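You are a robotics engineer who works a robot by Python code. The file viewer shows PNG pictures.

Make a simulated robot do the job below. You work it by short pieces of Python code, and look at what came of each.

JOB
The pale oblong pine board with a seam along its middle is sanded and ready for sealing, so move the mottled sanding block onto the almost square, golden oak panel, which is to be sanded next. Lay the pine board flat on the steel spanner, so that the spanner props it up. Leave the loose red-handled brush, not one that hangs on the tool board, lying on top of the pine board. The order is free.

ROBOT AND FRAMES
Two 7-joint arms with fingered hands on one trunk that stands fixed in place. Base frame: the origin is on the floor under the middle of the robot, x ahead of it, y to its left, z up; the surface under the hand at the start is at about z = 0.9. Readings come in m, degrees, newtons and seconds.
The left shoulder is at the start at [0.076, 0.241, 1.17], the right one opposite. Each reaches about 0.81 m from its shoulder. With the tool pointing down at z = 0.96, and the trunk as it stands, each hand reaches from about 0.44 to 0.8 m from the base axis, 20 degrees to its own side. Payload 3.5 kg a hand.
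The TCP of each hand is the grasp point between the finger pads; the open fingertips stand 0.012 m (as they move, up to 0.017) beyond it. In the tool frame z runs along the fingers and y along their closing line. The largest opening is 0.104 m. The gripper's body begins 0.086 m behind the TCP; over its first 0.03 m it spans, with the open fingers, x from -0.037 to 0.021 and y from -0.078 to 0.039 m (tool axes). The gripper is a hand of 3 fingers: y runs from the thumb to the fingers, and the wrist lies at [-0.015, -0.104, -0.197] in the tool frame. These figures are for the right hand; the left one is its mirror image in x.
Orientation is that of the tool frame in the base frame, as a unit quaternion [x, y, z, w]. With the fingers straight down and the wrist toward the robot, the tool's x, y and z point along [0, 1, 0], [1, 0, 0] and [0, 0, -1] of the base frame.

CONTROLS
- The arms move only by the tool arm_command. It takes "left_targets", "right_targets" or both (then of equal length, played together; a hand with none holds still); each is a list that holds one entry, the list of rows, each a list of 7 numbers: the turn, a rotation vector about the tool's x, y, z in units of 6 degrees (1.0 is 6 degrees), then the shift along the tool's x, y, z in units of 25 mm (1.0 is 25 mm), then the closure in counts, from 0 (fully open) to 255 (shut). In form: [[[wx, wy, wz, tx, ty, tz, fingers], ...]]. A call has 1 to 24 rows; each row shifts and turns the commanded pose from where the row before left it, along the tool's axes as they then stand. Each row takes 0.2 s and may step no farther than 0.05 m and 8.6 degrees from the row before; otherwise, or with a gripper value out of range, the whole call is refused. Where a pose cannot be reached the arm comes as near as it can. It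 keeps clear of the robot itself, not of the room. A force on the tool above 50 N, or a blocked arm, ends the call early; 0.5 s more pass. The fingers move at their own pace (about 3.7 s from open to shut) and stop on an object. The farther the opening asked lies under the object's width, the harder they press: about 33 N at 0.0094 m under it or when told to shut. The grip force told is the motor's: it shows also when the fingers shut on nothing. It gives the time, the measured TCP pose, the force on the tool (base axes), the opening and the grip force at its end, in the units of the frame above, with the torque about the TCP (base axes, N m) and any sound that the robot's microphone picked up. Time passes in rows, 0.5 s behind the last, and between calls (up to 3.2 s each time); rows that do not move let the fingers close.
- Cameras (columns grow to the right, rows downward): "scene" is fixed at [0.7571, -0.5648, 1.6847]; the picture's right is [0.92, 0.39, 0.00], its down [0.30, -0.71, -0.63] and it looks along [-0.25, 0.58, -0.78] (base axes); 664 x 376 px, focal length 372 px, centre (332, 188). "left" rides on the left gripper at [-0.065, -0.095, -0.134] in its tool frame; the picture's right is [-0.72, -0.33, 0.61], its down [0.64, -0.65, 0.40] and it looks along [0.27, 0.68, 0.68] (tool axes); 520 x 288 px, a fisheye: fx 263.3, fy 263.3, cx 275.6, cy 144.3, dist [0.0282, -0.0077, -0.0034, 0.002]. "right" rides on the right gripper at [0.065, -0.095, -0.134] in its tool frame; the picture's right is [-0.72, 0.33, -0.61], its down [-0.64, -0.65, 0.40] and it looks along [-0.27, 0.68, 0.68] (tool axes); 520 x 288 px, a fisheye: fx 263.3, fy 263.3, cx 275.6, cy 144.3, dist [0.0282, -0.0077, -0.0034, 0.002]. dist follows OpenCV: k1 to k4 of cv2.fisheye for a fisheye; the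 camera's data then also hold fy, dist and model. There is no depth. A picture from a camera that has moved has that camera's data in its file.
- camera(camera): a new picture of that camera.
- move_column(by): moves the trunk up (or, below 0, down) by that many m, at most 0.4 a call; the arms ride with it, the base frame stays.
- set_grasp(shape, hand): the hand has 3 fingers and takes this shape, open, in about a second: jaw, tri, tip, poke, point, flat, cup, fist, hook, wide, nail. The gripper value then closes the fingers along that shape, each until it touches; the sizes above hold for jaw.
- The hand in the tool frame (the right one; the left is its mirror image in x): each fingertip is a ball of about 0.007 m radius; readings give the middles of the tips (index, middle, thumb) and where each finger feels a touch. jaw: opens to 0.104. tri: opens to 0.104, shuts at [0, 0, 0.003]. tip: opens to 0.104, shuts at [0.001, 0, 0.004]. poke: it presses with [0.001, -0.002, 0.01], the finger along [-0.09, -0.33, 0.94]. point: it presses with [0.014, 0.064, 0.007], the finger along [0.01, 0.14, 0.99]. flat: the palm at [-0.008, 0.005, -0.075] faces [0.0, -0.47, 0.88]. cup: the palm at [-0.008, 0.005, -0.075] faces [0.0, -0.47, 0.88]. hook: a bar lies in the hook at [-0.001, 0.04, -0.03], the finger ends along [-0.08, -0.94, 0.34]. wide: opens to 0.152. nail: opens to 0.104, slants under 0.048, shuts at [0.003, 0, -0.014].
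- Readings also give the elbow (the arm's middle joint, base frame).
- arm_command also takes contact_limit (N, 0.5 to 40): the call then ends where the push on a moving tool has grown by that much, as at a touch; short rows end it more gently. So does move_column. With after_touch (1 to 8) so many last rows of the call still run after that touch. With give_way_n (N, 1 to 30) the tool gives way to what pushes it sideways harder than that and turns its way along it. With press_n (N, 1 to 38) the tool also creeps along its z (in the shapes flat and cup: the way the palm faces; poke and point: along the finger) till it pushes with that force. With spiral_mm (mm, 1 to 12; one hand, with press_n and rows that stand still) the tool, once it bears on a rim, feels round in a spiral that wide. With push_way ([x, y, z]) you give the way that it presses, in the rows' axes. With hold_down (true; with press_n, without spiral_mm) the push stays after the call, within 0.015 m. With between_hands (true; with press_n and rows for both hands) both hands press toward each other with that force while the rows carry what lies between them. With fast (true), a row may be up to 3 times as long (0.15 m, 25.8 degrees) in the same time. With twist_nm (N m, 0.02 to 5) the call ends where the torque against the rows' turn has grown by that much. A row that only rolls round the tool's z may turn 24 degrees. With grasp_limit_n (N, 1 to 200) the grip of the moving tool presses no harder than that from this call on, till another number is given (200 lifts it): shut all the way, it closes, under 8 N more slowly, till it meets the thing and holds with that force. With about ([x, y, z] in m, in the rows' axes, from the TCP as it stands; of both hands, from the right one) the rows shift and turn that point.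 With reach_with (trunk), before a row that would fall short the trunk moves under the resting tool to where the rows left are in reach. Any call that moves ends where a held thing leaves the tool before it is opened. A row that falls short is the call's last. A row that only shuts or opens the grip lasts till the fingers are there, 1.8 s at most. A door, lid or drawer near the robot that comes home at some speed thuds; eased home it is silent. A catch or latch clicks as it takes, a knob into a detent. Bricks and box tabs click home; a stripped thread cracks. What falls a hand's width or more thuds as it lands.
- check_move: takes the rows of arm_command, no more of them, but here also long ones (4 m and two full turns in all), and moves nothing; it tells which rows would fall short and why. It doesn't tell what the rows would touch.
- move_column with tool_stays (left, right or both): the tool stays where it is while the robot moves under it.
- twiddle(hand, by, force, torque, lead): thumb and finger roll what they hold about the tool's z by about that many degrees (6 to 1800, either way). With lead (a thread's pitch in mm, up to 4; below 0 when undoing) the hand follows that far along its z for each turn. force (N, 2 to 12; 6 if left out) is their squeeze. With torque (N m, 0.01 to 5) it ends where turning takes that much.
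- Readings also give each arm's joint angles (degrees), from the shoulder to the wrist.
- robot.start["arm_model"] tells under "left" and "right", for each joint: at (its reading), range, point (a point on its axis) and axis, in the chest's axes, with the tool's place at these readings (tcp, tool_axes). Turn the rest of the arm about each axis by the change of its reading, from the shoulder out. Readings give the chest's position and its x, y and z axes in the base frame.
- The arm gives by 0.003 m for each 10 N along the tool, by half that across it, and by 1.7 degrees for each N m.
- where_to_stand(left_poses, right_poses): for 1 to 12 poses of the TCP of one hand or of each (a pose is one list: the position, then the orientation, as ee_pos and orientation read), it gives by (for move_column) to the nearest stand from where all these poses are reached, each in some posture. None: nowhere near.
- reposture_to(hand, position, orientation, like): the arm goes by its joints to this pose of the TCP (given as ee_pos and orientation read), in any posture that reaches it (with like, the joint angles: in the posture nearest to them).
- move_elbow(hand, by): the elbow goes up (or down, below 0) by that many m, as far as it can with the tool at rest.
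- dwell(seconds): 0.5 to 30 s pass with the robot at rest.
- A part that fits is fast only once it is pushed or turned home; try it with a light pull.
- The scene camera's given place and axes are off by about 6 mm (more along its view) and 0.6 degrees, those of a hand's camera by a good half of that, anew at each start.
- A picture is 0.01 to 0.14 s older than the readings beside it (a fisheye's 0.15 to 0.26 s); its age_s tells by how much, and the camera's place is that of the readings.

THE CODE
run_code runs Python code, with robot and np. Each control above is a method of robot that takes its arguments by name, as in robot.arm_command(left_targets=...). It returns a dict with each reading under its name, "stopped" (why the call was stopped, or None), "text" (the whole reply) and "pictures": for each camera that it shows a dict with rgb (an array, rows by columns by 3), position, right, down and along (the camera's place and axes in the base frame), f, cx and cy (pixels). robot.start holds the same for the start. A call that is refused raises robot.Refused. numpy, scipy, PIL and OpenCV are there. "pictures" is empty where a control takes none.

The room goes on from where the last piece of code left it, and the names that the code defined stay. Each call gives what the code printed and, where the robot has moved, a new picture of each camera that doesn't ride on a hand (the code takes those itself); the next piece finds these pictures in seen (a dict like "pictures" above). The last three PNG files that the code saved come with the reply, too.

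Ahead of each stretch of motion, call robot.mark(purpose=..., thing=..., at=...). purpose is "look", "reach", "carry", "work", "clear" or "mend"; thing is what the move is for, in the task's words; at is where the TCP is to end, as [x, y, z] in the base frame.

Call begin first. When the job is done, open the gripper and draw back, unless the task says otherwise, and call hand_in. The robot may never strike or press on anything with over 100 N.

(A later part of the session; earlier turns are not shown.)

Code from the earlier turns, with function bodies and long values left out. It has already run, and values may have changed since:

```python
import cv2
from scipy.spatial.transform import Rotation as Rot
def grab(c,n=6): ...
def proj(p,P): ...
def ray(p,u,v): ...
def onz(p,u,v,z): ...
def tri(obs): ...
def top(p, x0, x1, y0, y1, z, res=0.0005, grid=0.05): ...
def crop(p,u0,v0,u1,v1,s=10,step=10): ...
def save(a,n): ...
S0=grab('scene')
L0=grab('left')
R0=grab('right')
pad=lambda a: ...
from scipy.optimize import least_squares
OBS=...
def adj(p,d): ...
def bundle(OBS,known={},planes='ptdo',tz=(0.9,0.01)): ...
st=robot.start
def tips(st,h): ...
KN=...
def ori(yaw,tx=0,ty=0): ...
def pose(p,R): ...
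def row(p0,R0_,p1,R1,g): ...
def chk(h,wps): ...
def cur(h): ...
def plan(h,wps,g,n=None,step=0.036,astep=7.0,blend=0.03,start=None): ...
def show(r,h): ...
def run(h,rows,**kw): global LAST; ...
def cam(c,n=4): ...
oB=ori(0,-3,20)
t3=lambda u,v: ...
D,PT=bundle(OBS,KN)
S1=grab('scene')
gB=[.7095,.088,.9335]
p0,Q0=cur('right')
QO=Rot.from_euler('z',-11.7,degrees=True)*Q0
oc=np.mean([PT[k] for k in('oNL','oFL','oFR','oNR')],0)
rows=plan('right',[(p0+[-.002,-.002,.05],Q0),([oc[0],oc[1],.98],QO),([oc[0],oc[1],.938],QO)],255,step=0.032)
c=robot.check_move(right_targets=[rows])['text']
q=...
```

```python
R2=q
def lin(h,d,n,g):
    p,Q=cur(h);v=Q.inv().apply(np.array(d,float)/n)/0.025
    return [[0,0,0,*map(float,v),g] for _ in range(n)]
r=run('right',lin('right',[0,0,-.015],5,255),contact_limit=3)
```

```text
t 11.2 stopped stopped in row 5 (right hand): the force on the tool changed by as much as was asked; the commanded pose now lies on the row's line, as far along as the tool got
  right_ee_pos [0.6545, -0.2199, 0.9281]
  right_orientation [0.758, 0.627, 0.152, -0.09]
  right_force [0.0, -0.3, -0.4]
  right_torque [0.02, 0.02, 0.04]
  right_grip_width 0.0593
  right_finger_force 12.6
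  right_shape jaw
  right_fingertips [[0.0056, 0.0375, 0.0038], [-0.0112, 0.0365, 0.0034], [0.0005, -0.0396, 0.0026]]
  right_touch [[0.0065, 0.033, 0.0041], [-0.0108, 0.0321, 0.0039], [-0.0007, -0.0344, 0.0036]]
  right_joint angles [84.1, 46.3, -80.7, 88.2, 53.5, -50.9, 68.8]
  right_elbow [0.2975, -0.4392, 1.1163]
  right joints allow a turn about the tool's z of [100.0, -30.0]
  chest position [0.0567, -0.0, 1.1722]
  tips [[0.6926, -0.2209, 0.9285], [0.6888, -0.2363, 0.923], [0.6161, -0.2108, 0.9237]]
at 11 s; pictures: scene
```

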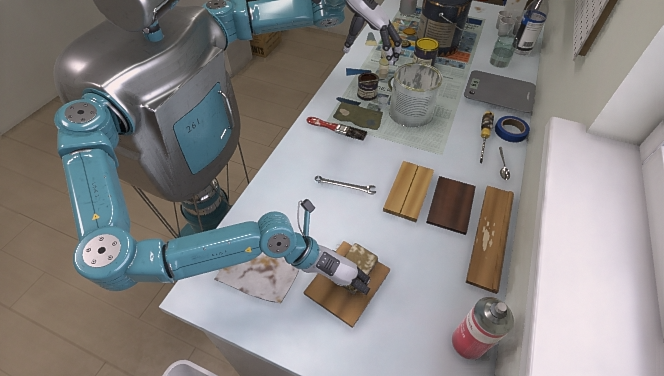

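```python
S=adj(S0,D['S'])
def camat(h,p,Q):
    base=L0 if h=='left' else R0
    Q0=Rot.from_quat(st[h+'_orientation']);M=Q*Q0.inv();q=adj(base,D[h[0].upper()])
    q['position']=np.array(p)+M.apply(q['position']-st[h+'_ee_pos'])
    for k in('right','down','along'): q[k]=M.apply(q[k])
    return q
pk=np.array([.52,-.26,1.04]);Qk=ori(20)
print(proj(S,[pk,pk+Qk.apply([0,.06,0]),pk+Qk.apply([-.015,-.104,-.197]),pk+Qk.apply([.065,-.095,-.134])]).round())
print(proj(camat('right',pk,Qk),[PT['sRing'],PT['sL'],PT['pFL'],oc]).round())
p0,Q0=cur('right')
rows=plan('right',[(p0+[0,-.012,.07],Q0),(pk,Qk)],20,step=0.03)
c=robot.check_move(right_targets=[rows])['text'];print(len(rows),c)
if c.startswith('every'):
    robot.mark(purpose='clear',thing='mottled sanding block',at=pk.tolist())
    r=run('right',[[0,0,0,0,0,0,20]])
    if r['right_grip_width']>0.085:
        r=run('right',plan('right',[(p0+[0,-.012,.07],Q0),(pk,Qk)],20,step=0.03))
    R3=grab('right');save(cv2.resize(R3['rgb'],None,fx=3,fy=3,interpolation=cv2.INTER_CUBIC),'c1.png')
```

```text
[[280. 243.]
 [310. 245.]
 [200. 184.]
 [226. 173.]]
[[ 42.  38.]
 [135.   3.]
 [175. -40.]
 [249. 142.]]
10 every row is in reach
right fingertips at the last pose, as now bent (base frame): [[0.552, -0.24, 1.036], [0.558, -0.256, 1.036], [0.483, -0.271, 1.037]]
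t 12.6 stopped None
  right_ee_pos [0.6546, -0.2198, 0.9279]
  right_orientation [0.758, 0.628, 0.152, -0.089]
  right_force [0.6, -1.1, 0.2]
  right_mean force [-0.29, 0.09, 0.08]
  right_torque [-0.02, 0.03, 0.02]
  right_grip_width 0.0964
  right_finger_force 0.1
  right_shape jaw
  right_fingertips [[0.0065, 0.054, 0.0044], [-0.0119, 0.055, 0.004], [0.0, -0.0559, 0.0029]]
  right_joint angles [84.1, 46.3, -80.7, 88.2, 53.4, -50.9, 68.9]
  right_elbow [0.2975, -0.4392, 1.1163]
  right joints allow a turn about the tool's z of [100.0, -30.0]
  chest position [0.0568, -0.0, 1.1722]
  tips [[0.7091, -0.2229, 0.929], [0.707, -0.2402, 0.9232], [0.6002, -0.2079, 0.9221]]
t 14.9 stopped None
  right_ee_pos [0.518, -0.2586, 1.0402]
  right_orientation [0.578, 0.816, 0.001, 0.002]
  right_force [-1.2, -0.5, -0.6]
  right_torque [-0.04, -0.01, -0.04]
  right_grip_width 0.0964
  right_finger_force 0.0
  right_shape jaw
  right_fingertips [[0.0065, 0.054, 0.0044], [-0.0119, 0.055, 0.004], [0.0, -0.0559, 0.0029]]
  right_joint angles [98.6, 64.4, -76.6, 114.7, 75.9, -70.2, 32.7]
  right_elbow [0.2276, -0.5031, 1.1752]
  right joints allow a turn about the tool's z of [170.0, -170.0]
  chest position [0.0566, -0.0001, 1.1722]
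  tips [[0.5668, -0.2346, 1.036], [0.5738, -0.2516, 1.0364], [0.4653, -0.2771, 1.0371]]
at 15 s; pictures: scene, c1.png
```

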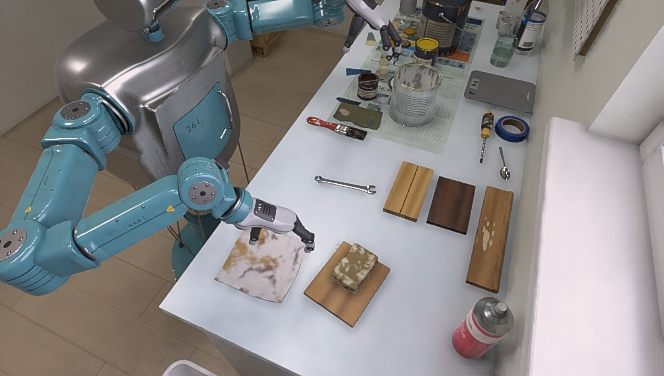

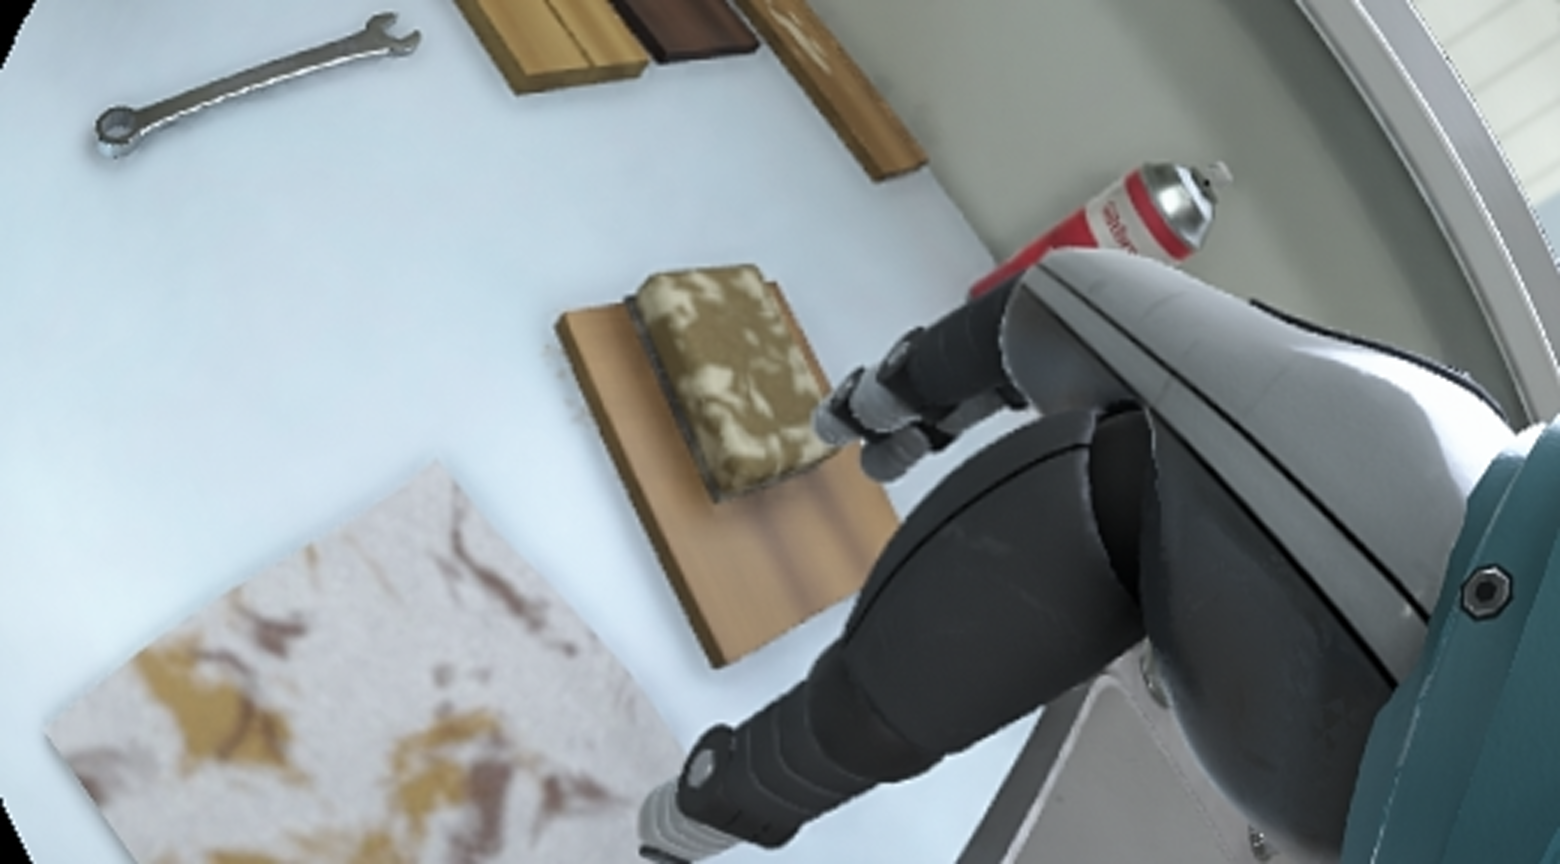

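```python
S3=grab('scene')
save(np.hstack([top(adj(p,D[c]),0.54,0.78,-0.34,-0.1,0.91,0.0005,0.02) for p,c in ((S0,'S'),(S3,'S'),(R3,'R'))]),'c1.png')
H=900
save(np.hstack([pad(crop(S3,298,230,398,332,8)),pad(crop(R3,180,80,305,228,6))]),'c2.png')
save(top(adj(R2,D['R']),0.54,0.78,-0.34,-0.1,0.922,0.0005,0.02),'c3.png')
```

```text
at 15 s; pictures: c1.png, c2.png, c3.png
```

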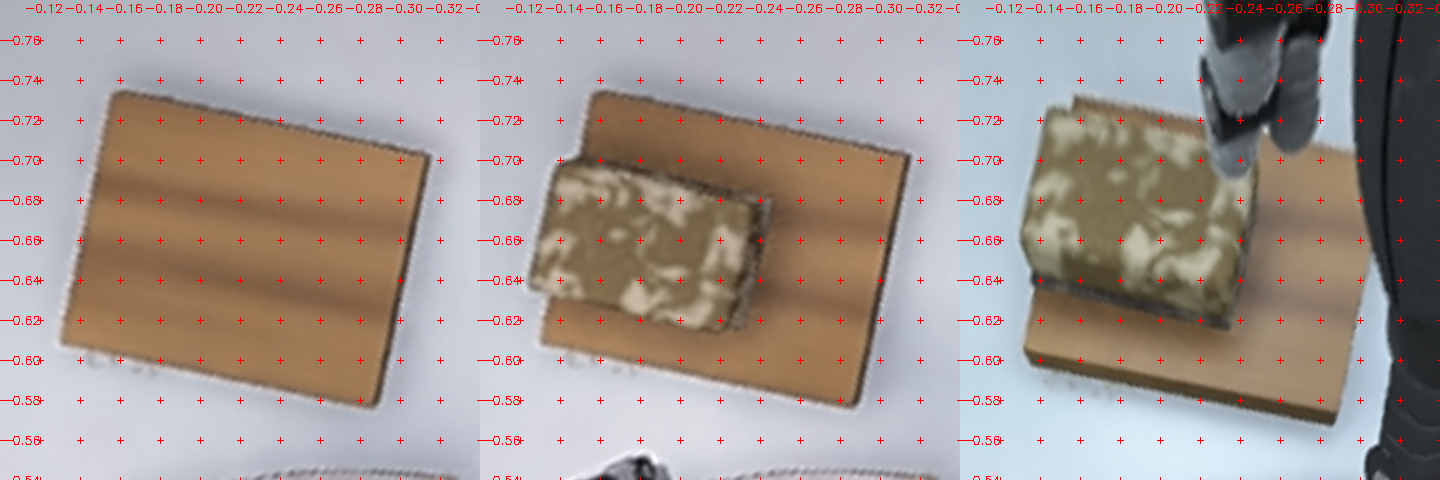

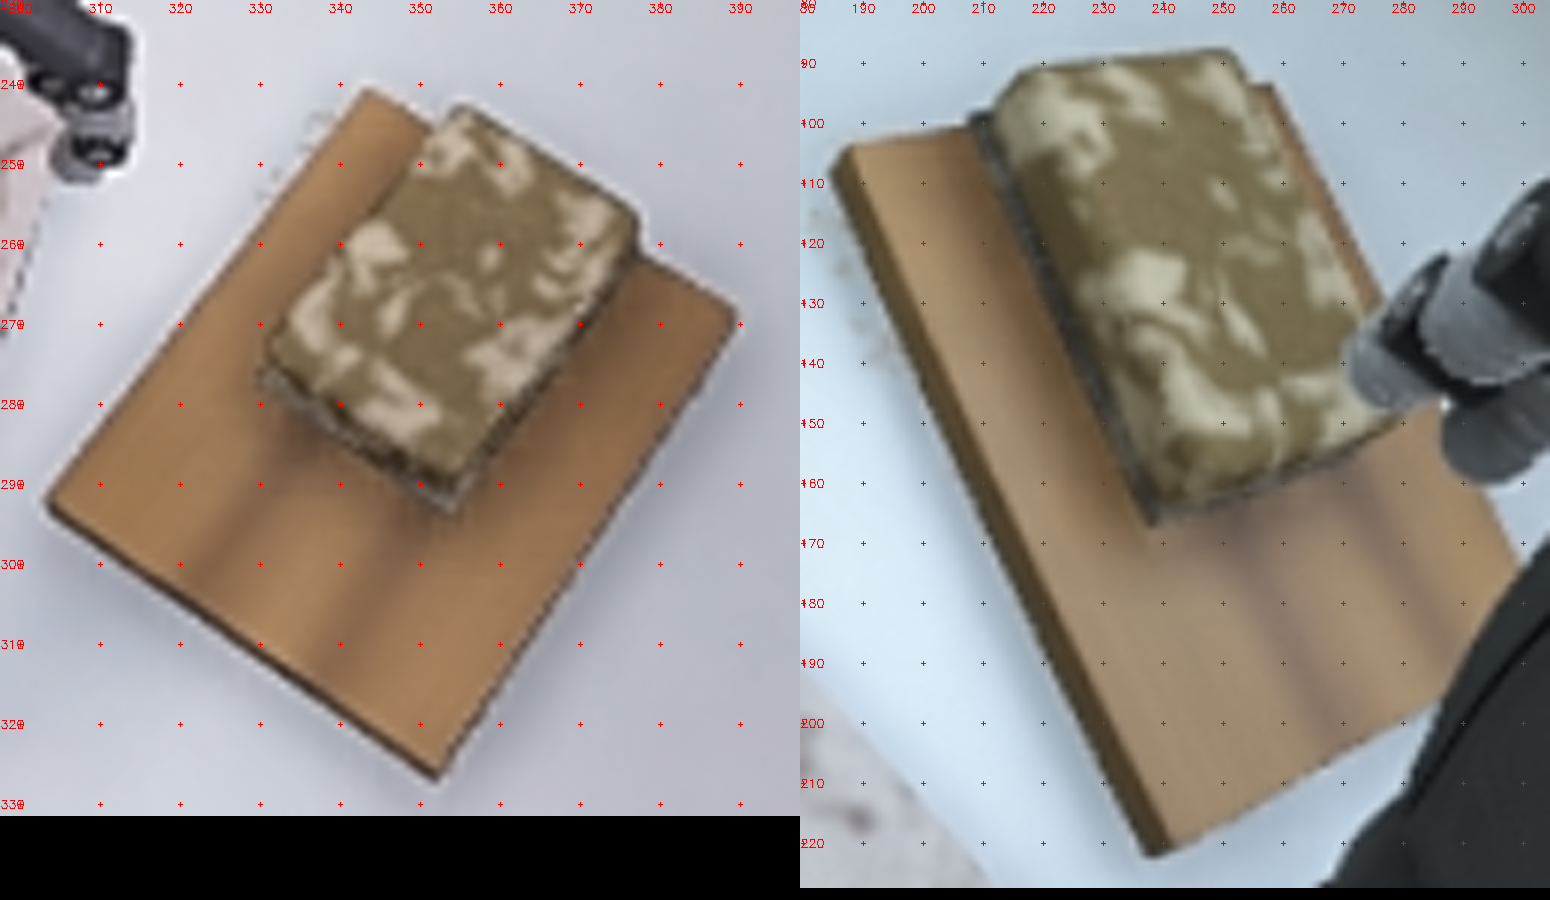

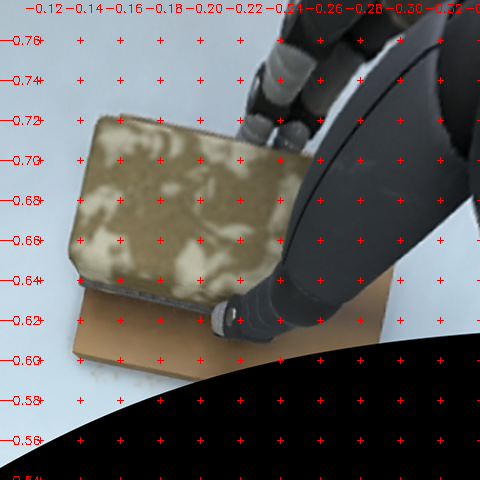

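```python
d=np.abs(S3['rgb'].astype(int)-S0['rgb']).clip(0,85).astype(np.uint8)*3
save(cv2.resize(d,None,fx=2.5,fy=2.5),'c1.png')
save(crop(R3,20,0,260,62,7),'c2.png')
save(crop(R2,0,0,145,130,8),'c3.png')
```

```text
at 15 s; pictures: c1.png, c2.png, c3.png
```

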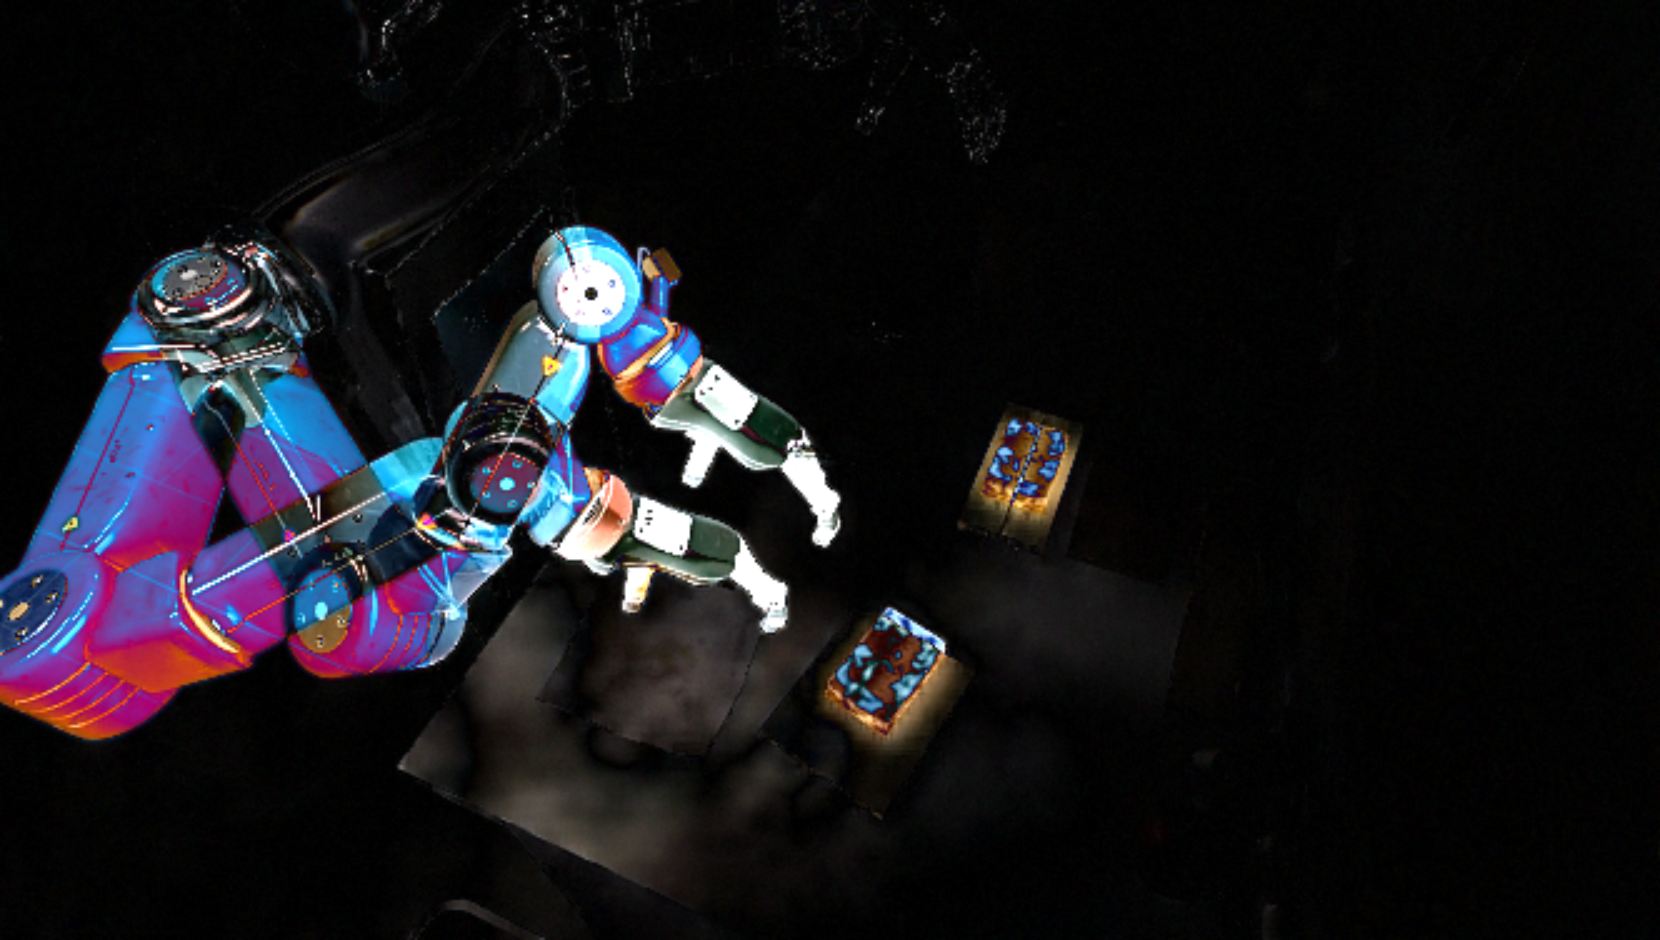

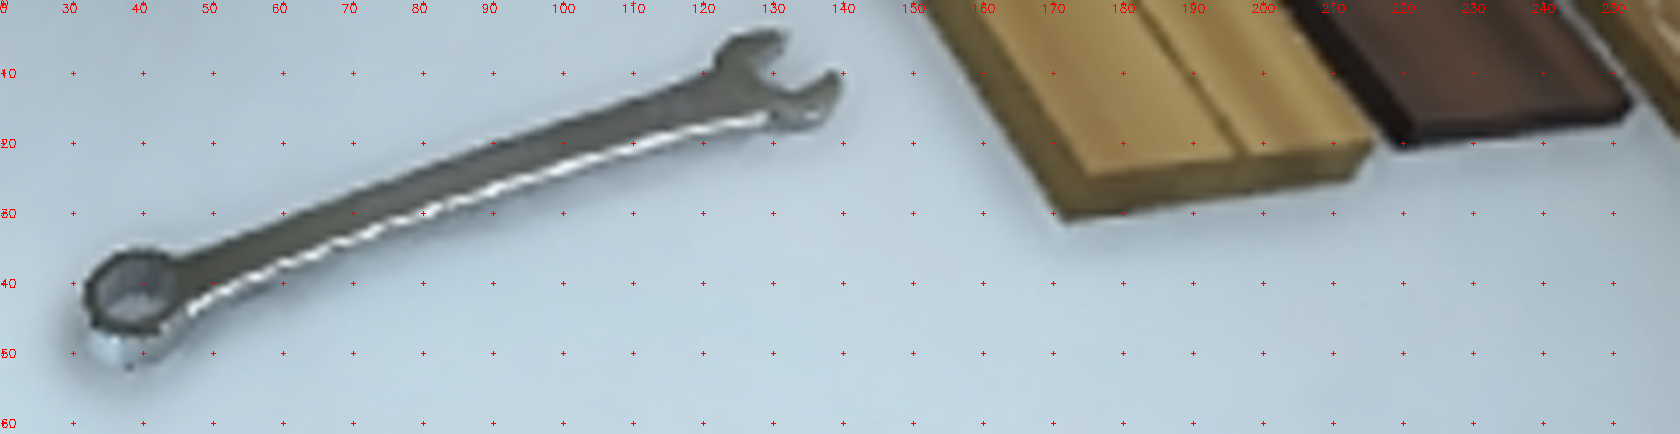

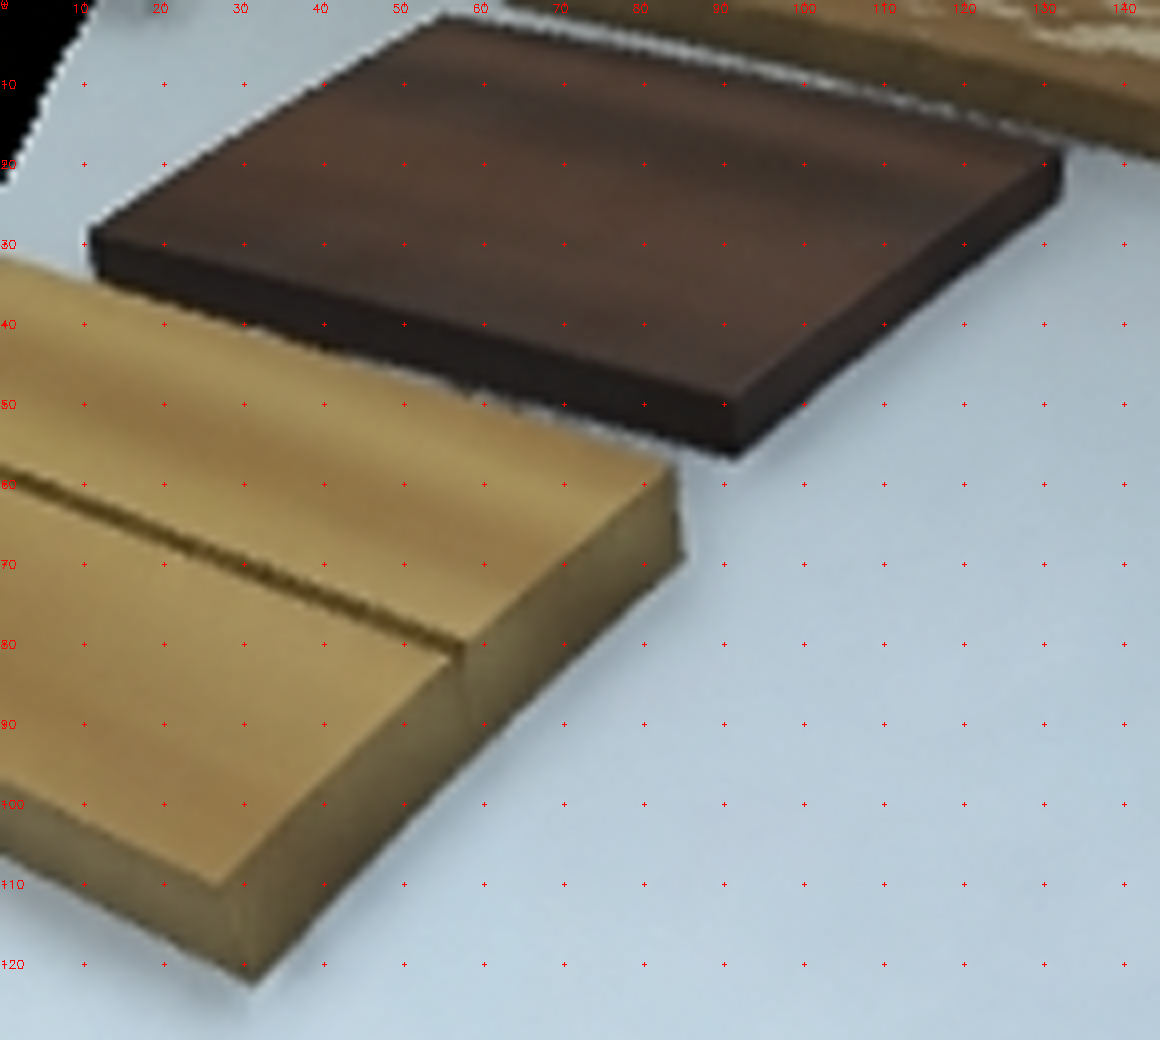

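```python
for n,uv in {'pNR':(27,110.3),'tNR':(31,123),'pFR':(84,57.3),'tFR':(85.2,69.2),'pSR':(57,80.7),'dNR':(91,49.3),'tdNR':(91.5,57),'dNL':(10.5,28),'dFR':(132.5,18),'dFL':(55,1.3)}.items(): OBS[n]['R2']=uv
for n,uv in {'pNR':(174.8,24.5),'tNR':(171.5,31.3),'pFR':(216,19.7),'tFR':(212.7,25.2),'pSR':(196.5,21.8),'sRing':(38.7,41.2),'sL':(132,4.2),'sR':(139.2,9.7),'oNL':(188,103.8),'oNR':(241.5,220.7),'oFL':(258,93.3),'toNL':(184.3,108.3)}.items(): OBS[n]['R3']=uv
OBS['sRing']['S0']=(317.7,178)
def bundle(OBS,known={},planes='ptdo',tz=(0.9,0.003),pr=None):
    names=list(OBS);cams='SLR';pics=sorted({c for n in names for c in OBS[n] if c[0]!='S'})
    X0=[known[n][0] if n in known else tri([(globals()[c],*uv) for c,uv in OBS[n].items()])[0] for n in names]
    o=18+6*len(pics)
    x0=np.concatenate([np.zeros(o),np.full(len(planes),0.91),np.ravel(X0)])
    def getC(x):
        C={'S0':adj(S0,x[:6])}
        for j,c in enumerate(pics):
            i=cams.index(c[0]);C[c]=adj(globals()[c],x[6*i:6*i+6]+x[18+6*j:24+6*j])
        return C
    def f(x):
        res=[];C=getC(x)
        for i,c in enumerate(cams):
            res+=list(x[6*i:6*i+6]/((1 if c=='S' else 0.55)*np.array([.004,.004,.007,.007,.007,.007])))
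        res+=list((x[18:o].reshape(-1,6)/[.0005,.0005,.0005,.002,.002,.002]).ravel())
        Z=dict(zip(planes,x[o:o+len(planes)]));X=x[o+len(planes):].reshape(-1,3)
        res.append((Z['t']-tz[0])/tz[1])
        for n,P in zip(names,X):
            for c,uv in OBS[n].items(): res+=list((proj(C[c],P)-uv)/0.5)
            if n[0] in Z: res.append((P[2]-Z[n[0]])/0.0004)
            if n in known: res+=list((P-known[n][0])/known[n][1])
        return np.array(res)
    s=least_squares(f,x0,loss='soft_l1',x_scale=0.001,max_nfev=40);x=s.x
    D={c:x[6*i:6*i+6] for i,c in enumerate(cams)};U=[1e3,1e3,1e3,57.3,57.3,57.3]
    print('cost',s.cost,len(s.fun));print({c:np.round(D[c]*U,2) for c in D});print(pics,(x[18:o].reshape(-1,6)*U).round(2));print(dict(zip(planes,x[o:o+len(planes)].round(4))))
    PT=dict(zip(names,x[o+len(planes):].reshape(-1,3)))
    for n in names:
        if n[0] in (pr or 'pdsr'): print(n,PT[n].round(4))
    return D,PT,getC(x)
D,PT,C=bundle(OBS,KN)
pc=np.mean([PT[k] for k in('pNL','pFL','pFR','pNR')],0);print(pc)
oP=ori(0,-0.8,0)
rows=plan('left',[([pc[0]-.01,pc[1]+.005,1.0],oP),([pc[0]-.001,pc[1],.945],oP)],15)
c=robot.check_move(left_targets=[rows])['text'];print(len(rows),c)
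if c.startswith('every') and np.linalg.norm(pc[:2]-[.71,.088])<.006:
    robot.mark(purpose='reach',thing='pine board',at=[float(pc[0]),float(pc[1]),.913])
    r=run('left',rows)
    L1=grab('left');save(cv2.resize(L1['rgb'],None,fx=3,fy=3,interpolation=cv2.INTER_CUBIC),'c1.png')
    save(top(adj(L1,D['L']),0.6,0.85,-0.05,0.22,0.916,0.0003,0.02),'c2.png')
```

```text
cost 62.83698672826799 319
{'S': array([  1.79,  -0.14, -10.85,  -0.51,   0.17,  -0.12]), 'L': array([ 0.19,  0.11, -1.99, -0.48, -0.14, -0.37]), 'R': array([ 3.06, -0.82,  1.72, -0.16,  0.14,  0.14])}
['L0', 'R0', 'R1', 'R2', 'R3'] [[ 0.01  0.01 -0.03 -0.06 -0.03 -0.06]
 [-0.07 -0.12 -0.48 -0.01 -0.1  -0.03]
 [ 0.56  1.3   0.39 -0.12  0.12 -0.05]
 [-0.36 -0.05 -0.23  0.01 -0.08  0.  ]
 [ 0.08 -0.46  0.33  0.06  0.14  0.25]]
{'p': np.float64(0.9156), 't': np.float64(0.9002), 'd': np.float64(0.9118), 'o': np.float64(0.9108)}
pNL [0.6647 0.1752 0.9156]
pFL [0.7546 0.1756 0.9157]
pNR [ 0.6648 -0.0034  0.9155]
pFR [ 0.7547 -0.0037  0.9157]
pSL [0.7104 0.1749 0.9156]
pSR [ 0.7097 -0.0041  0.9157]
dNR [0.7773 0.0045 0.9117]
dNL [0.7725 0.1631 0.9119]
dFL [0.8717 0.1665 0.9118]
dFR [0.8762 0.0084 0.9117]
sL [0.6224 0.0633 0.9044]
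sR [0.629  0.0479 0.9051]
sRing [0.4669 0.0263 0.9074]
rL [0.5284 0.2558 0.9095]
rR [0.5296 0.2194 0.9084]
[0.70969928 0.08591936 0.91560768]
12 every row is in reach
left fingertips at the last pose, as now bent (base frame): [[0.766, 0.08, 0.941], [0.767, 0.097, 0.94], [0.649, 0.086, 0.941]]
t 17.8 stopped None
  left_ee_pos [0.7084, 0.0866, 0.9436]
  left_orientation [0.707, 0.707, 0.004, 0.005]
  left_force [-0.1, -0.5, 0.0]
  left_torque [-0.04, 0.01, -0.02]
  left_grip_width 0.0961
  left_finger_force 0.1
  left_shape jaw
  left_fingertips [[-0.0056, 0.0563, 0.0036], [0.011, 0.0564, 0.0041], [-0.0001, -0.0569, 0.0023]]
  left_joint angles [87.5, 9.2, -71.6, 52.8, 45.4, -67.8, 44.5]
  left_elbow [0.3757, 0.2637, 1.1209]
  left joints allow a turn about the tool's z of [50.0, -40.0]
  chest position [0.0568, -0.0, 1.1718]
  tips [[0.7647, 0.081, 0.9407], [0.7648, 0.0976, 0.9402], [0.6515, 0.0865, 0.9406]]
at 18 s; pictures: scene, c1.png, c2.png
```

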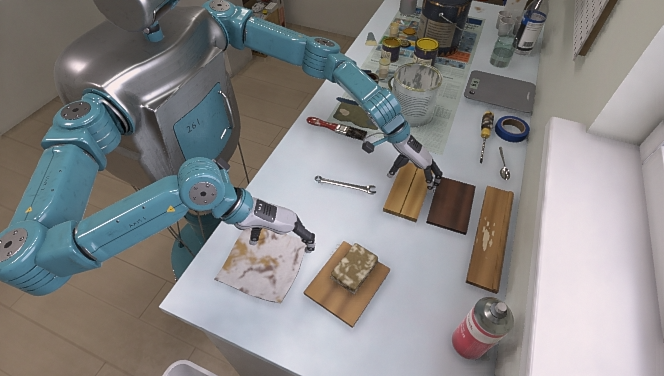

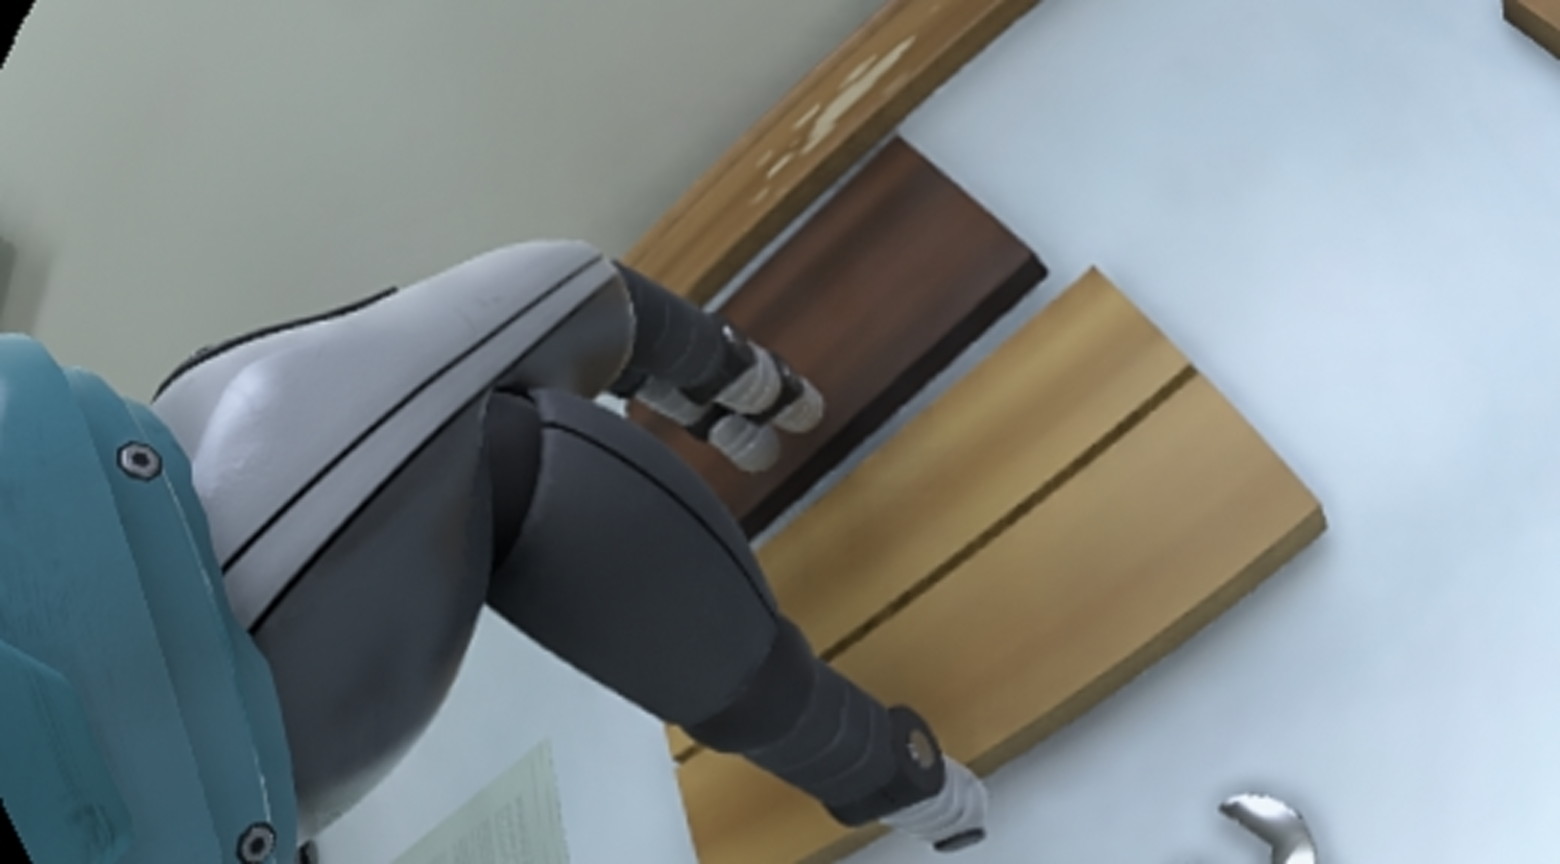

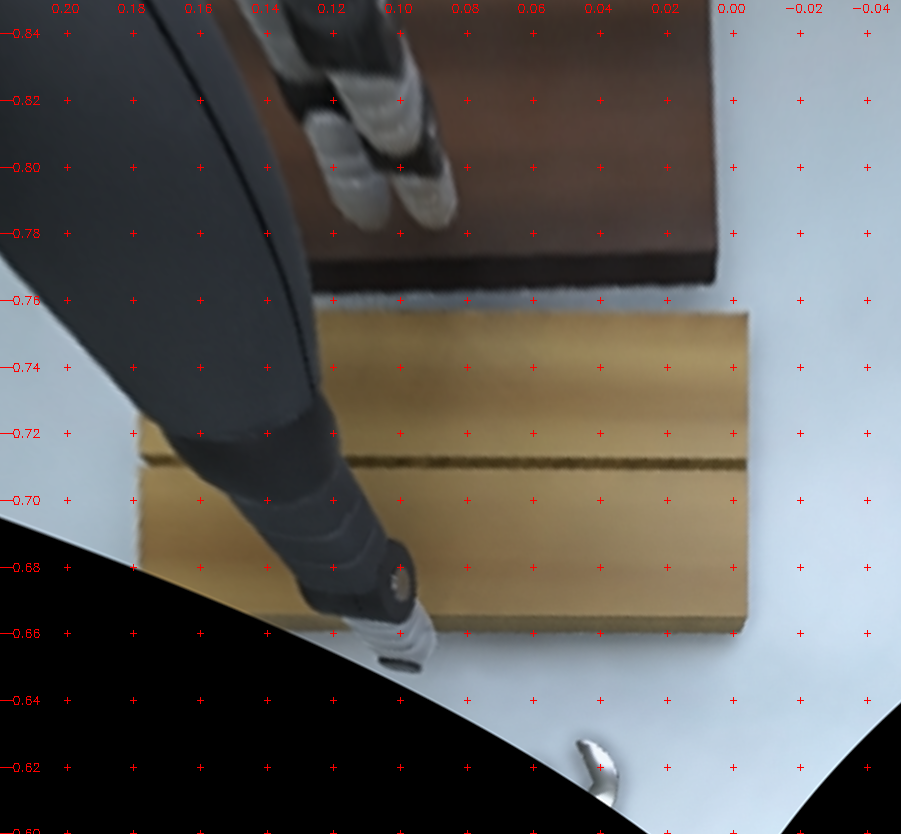

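```python
p0,Q0=cur('left')
r=run('left',lin('left',[0.0003,0,.9135-p0[2]],6,15),contact_limit=4)
if r['stopped'] is None:
    r=run('left',[[0,0,0,0,0,0,255]],grasp_limit_n=18)
L2=grab('left');save(cv2.resize(L2['rgb'],None,fx=3,fy=3,interpolation=cv2.INTER_CUBIC),'c1.png')
save(np.hstack([top(adj(L2,D['L']),0.6,0.85,-0.05,0.22,0.916,0.0004,0.02),top(cam('scene'),0.6,0.85,-0.05,0.22,0.916,0.0004,0.02)]),'c2.png')
```

```text
t 19.4 stopped None
  left_ee_pos [0.7086, 0.0865, 0.9138]
  left_orientation [0.707, 0.708, 0.004, 0.005]
  left_force [0.2, 0.3, -0.5]
  left_torque [-0.04, -0.01, -0.01]
  left_grip_width 0.0961
  left_finger_force 0.0
  left_shape jaw
  left_fingertips [[-0.0056, 0.0563, 0.0036], [0.011, 0.0564, 0.0041], [-0.0001, -0.0569, 0.0023]]
  left_joint angles [84.8, 8.7, -72.1, 51.4, 43.6, -64.9, 45.1]
  left_elbow [0.3738, 0.2589, 1.1077]
  left joints allow a turn about the tool's z of [40.0, -30.0]
  chest position [0.0569, -0.0, 1.1718]
  tips [[0.7649, 0.081, 0.9109], [0.765, 0.0976, 0.9104], [0.6517, 0.0863, 0.9108]]
t 20.6 stopped None
  left_ee_pos [0.7085, 0.0865, 0.9133]
  left_orientation [0.707, 0.707, 0.004, 0.005]
  left_force [-1.1, -0.5, 0.0]
  left_mean force [-0.11, 0.01, -0.17]
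  left_torque [0.0, 0.01, 0.01]
  left_grip_width 0.0891
  left_finger_force 18.1
  left_shape jaw
  left_fingertips [[-0.0058, 0.051, 0.0041], [0.0108, 0.0508, 0.0033], [0.0005, -0.049, 0.0042]]
  left_touch [[-0.0061, 0.0459, -0.0013], [0.011, 0.0461, 0.004], [-0.0002, -0.0437, 0.0]]
  left_joint angles [84.7, 8.7, -72.1, 51.4, 43.6, -64.8, 45.1]
  left_elbow [0.3702, 0.2599, 1.1033]
  left joints allow a turn about the tool's z of [40.0, -30.0]
  chest position [0.0569, -0.0, 1.1718]
  tips [[0.7595, 0.0807, 0.9099], [0.7593, 0.0973, 0.9106], [0.6596, 0.087, 0.9085]]
at 21 s; pictures: scene, c1.png, c2.png
```

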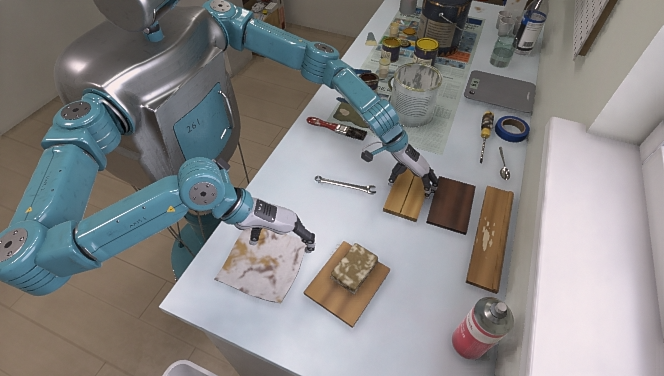

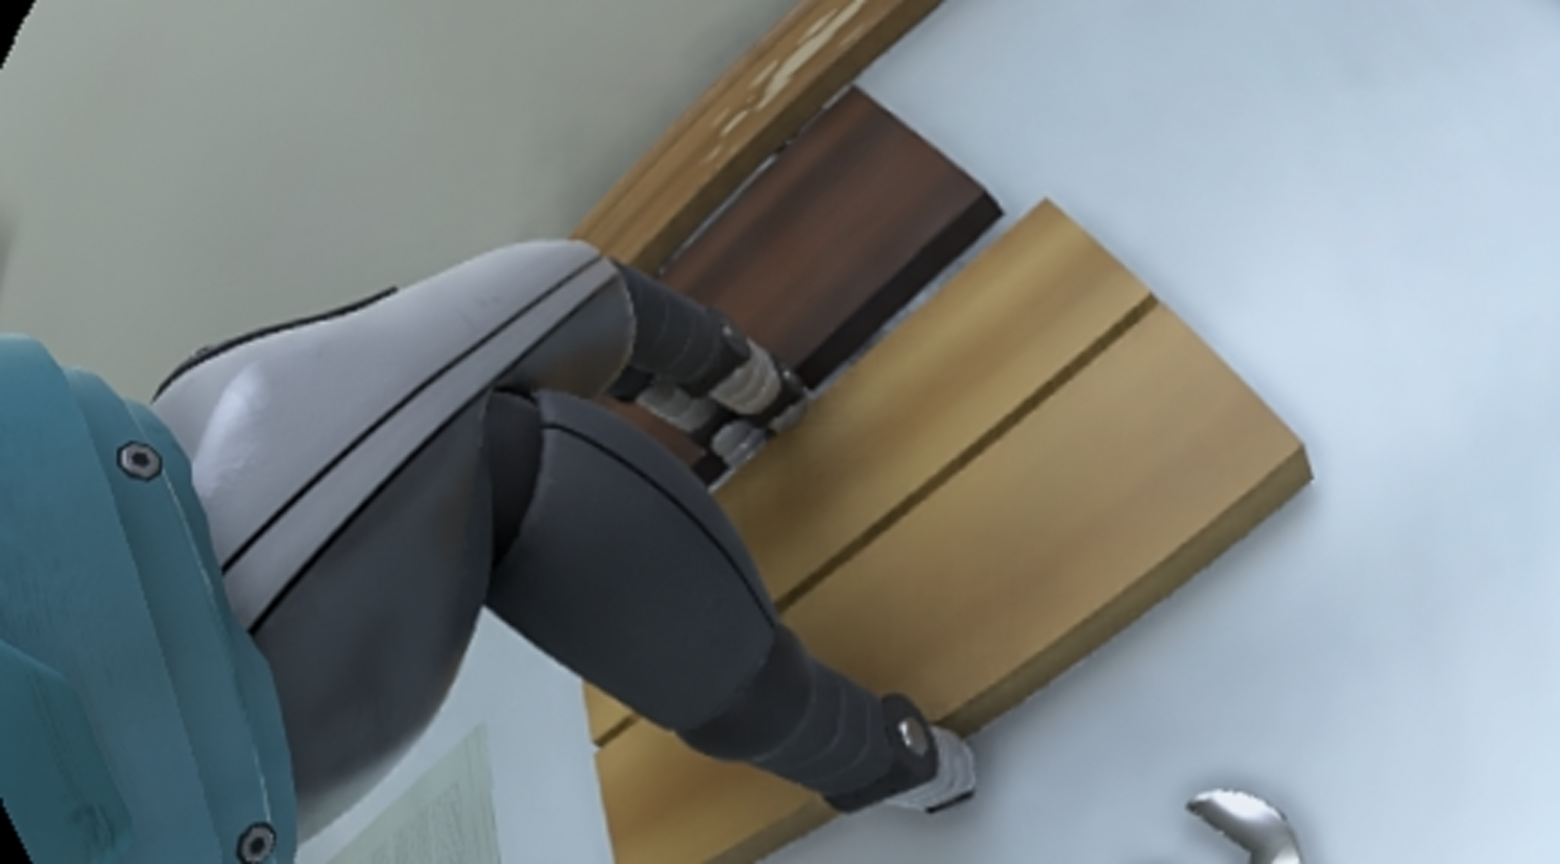

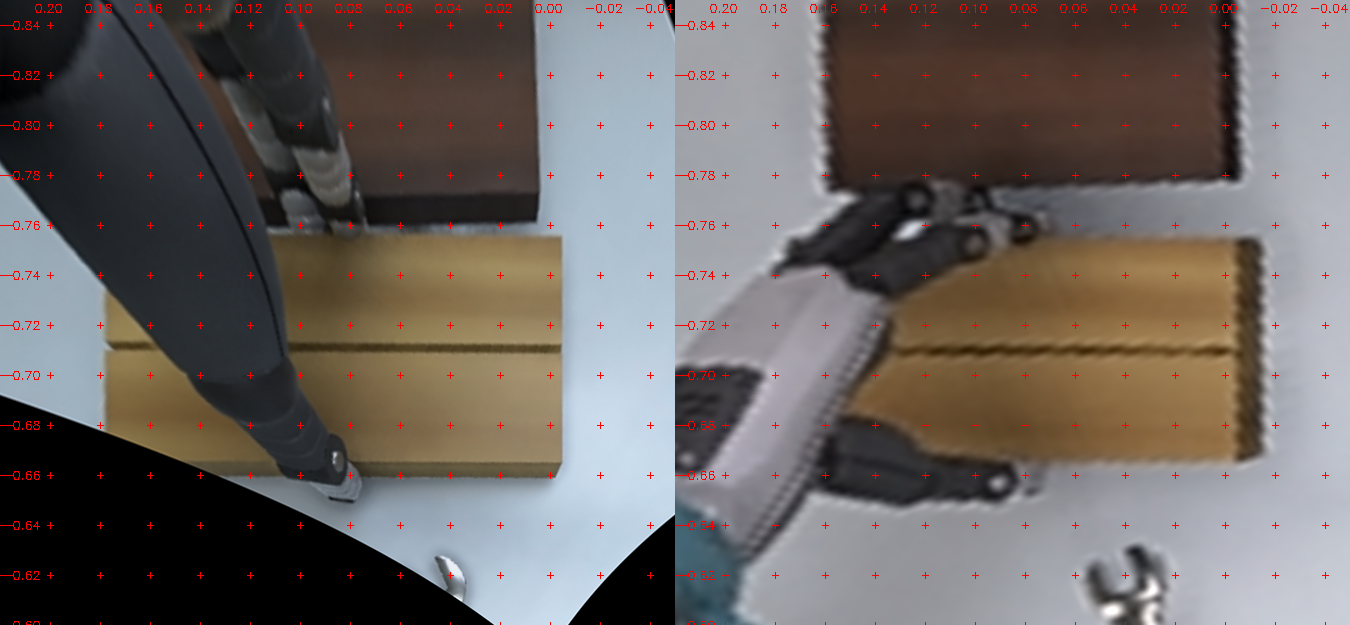

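```python
S4=grab('scene',8);R4=grab('right')
save(np.hstack([top(p,0.43,0.66,-0.01,0.1,0.9065,0.00025,0.02) for p in (adj(S4,D['S']),C['L0'],C['R0'],C['R3'])]),'c2.png')
print(np.abs(S4['rgb'][170:200,310:380].astype(int)-S3['rgb'][170:200,310:380]).max())
pG,QG=cur('left')
```

```text
70
at 21 s; pictures: c2.png
```

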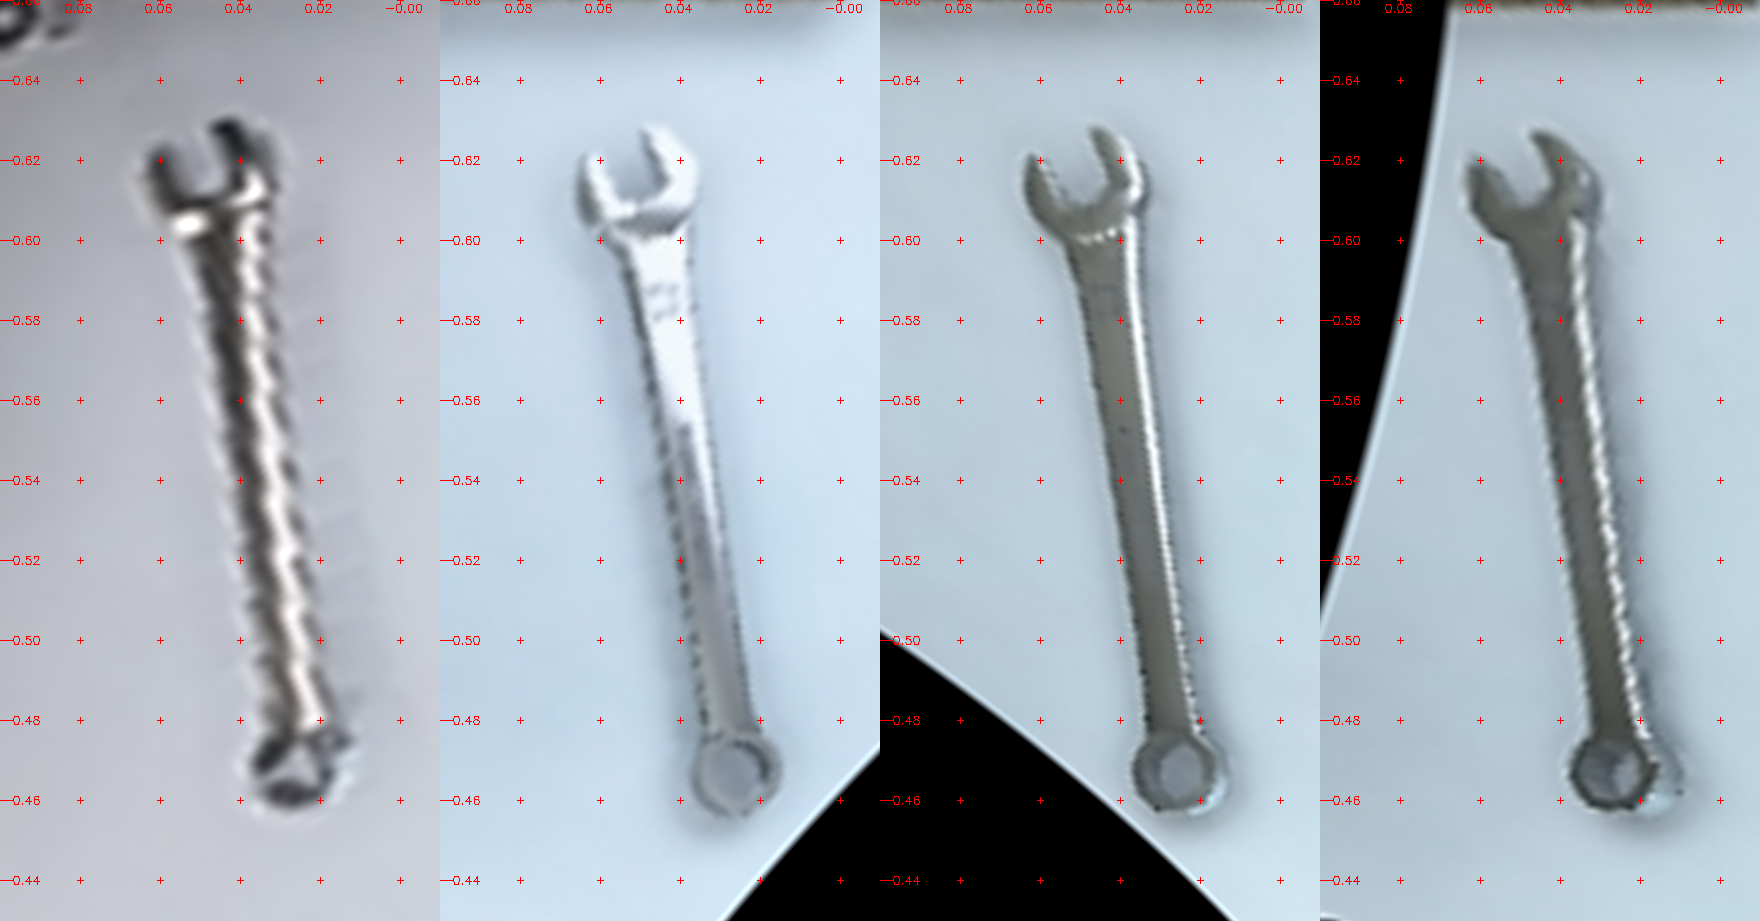

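```python
M=Rot.from_euler('z',-81.2,degrees=True);QT=M*QG
off=M.apply([0.7099-pG[0],0.0862-pG[1],0]);T=np.array([.543,.038,.933])-off;print(T)
rows=plan('left',[(pG+[-.002,0,.045],QG),([T[0],T[1],.965],QT),(T,QT)],255,step=0.025,astep=6.5,blend=0.02)
c=robot.check_move(left_targets=[rows])['text'];print(len(rows),c)
if c.startswith('every'):
    robot.mark(purpose='carry',thing='pine board onto the steel spanner',at=[float(T[0]),float(T[1]),.92])
    r=run('left',rows)
    L3=grab('left');S5=grab('scene');R5=grab('right')
    save(np.vstack([cv2.resize(q['rgb'],None,fx=2.5,fy=2.5,interpolation=cv2.INTER_CUBIC) for q in(L3,R5)]),'c1.png')
    z=0.916+r['left_ee_pos'][2]-pG[2]
    save(np.hstack([top(adj(q,D[k]),0.42,0.66,-0.04,0.12,z+dz,0.0003,0.02) for q,k,dz in((L3,'L',.0012),(S5,'S',0))]),'c2.png')
```

```text
[0.54308229 0.03942942 0.933     ]
18 every row is in reach
left fingertips at the last pose, as now bent (base frame): [[0.545, -0.012, 0.93], [0.562, -0.01, 0.93], [0.536, 0.087, 0.929]]
t 24.7 stopped None
  left_ee_pos [0.5425, 0.0398, 0.9328]
  left_orientation [0.997, 0.079, -0.001, 0.007]
  left_force [0.3, 0.2, -0.9]
  left_torque [0.01, -0.01, 0.02]
  left_grip_width 0.089
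  left_finger_force 18.2
  left_shape jaw
  left_fingertips [[-0.0061, 0.051, 0.0051], [0.0108, 0.0508, 0.0033], [0.0005, -0.049, 0.0042]]
  left_touch [[-0.0073, 0.0462, -0.0011], [0.0114, 0.0455, 0.0038], [-0.0009, -0.0446, 0.0009]]
  left_joint angles [78.4, 24.5, -65.1, 81.4, 88.2, -69.6, -31.9]
  left_elbow [0.3473, 0.3439, 1.0811]
  left joints allow a turn about the tool's z of [60.0, -190.0]
  chest position [0.056, -0.0005, 1.1725]
  tips [[0.5445, -0.0116, 0.9284], [0.5612, -0.0087, 0.9302], [0.5353, 0.0882, 0.9279]]
at 25 s; pictures: scene, c1.png, c2.png
```

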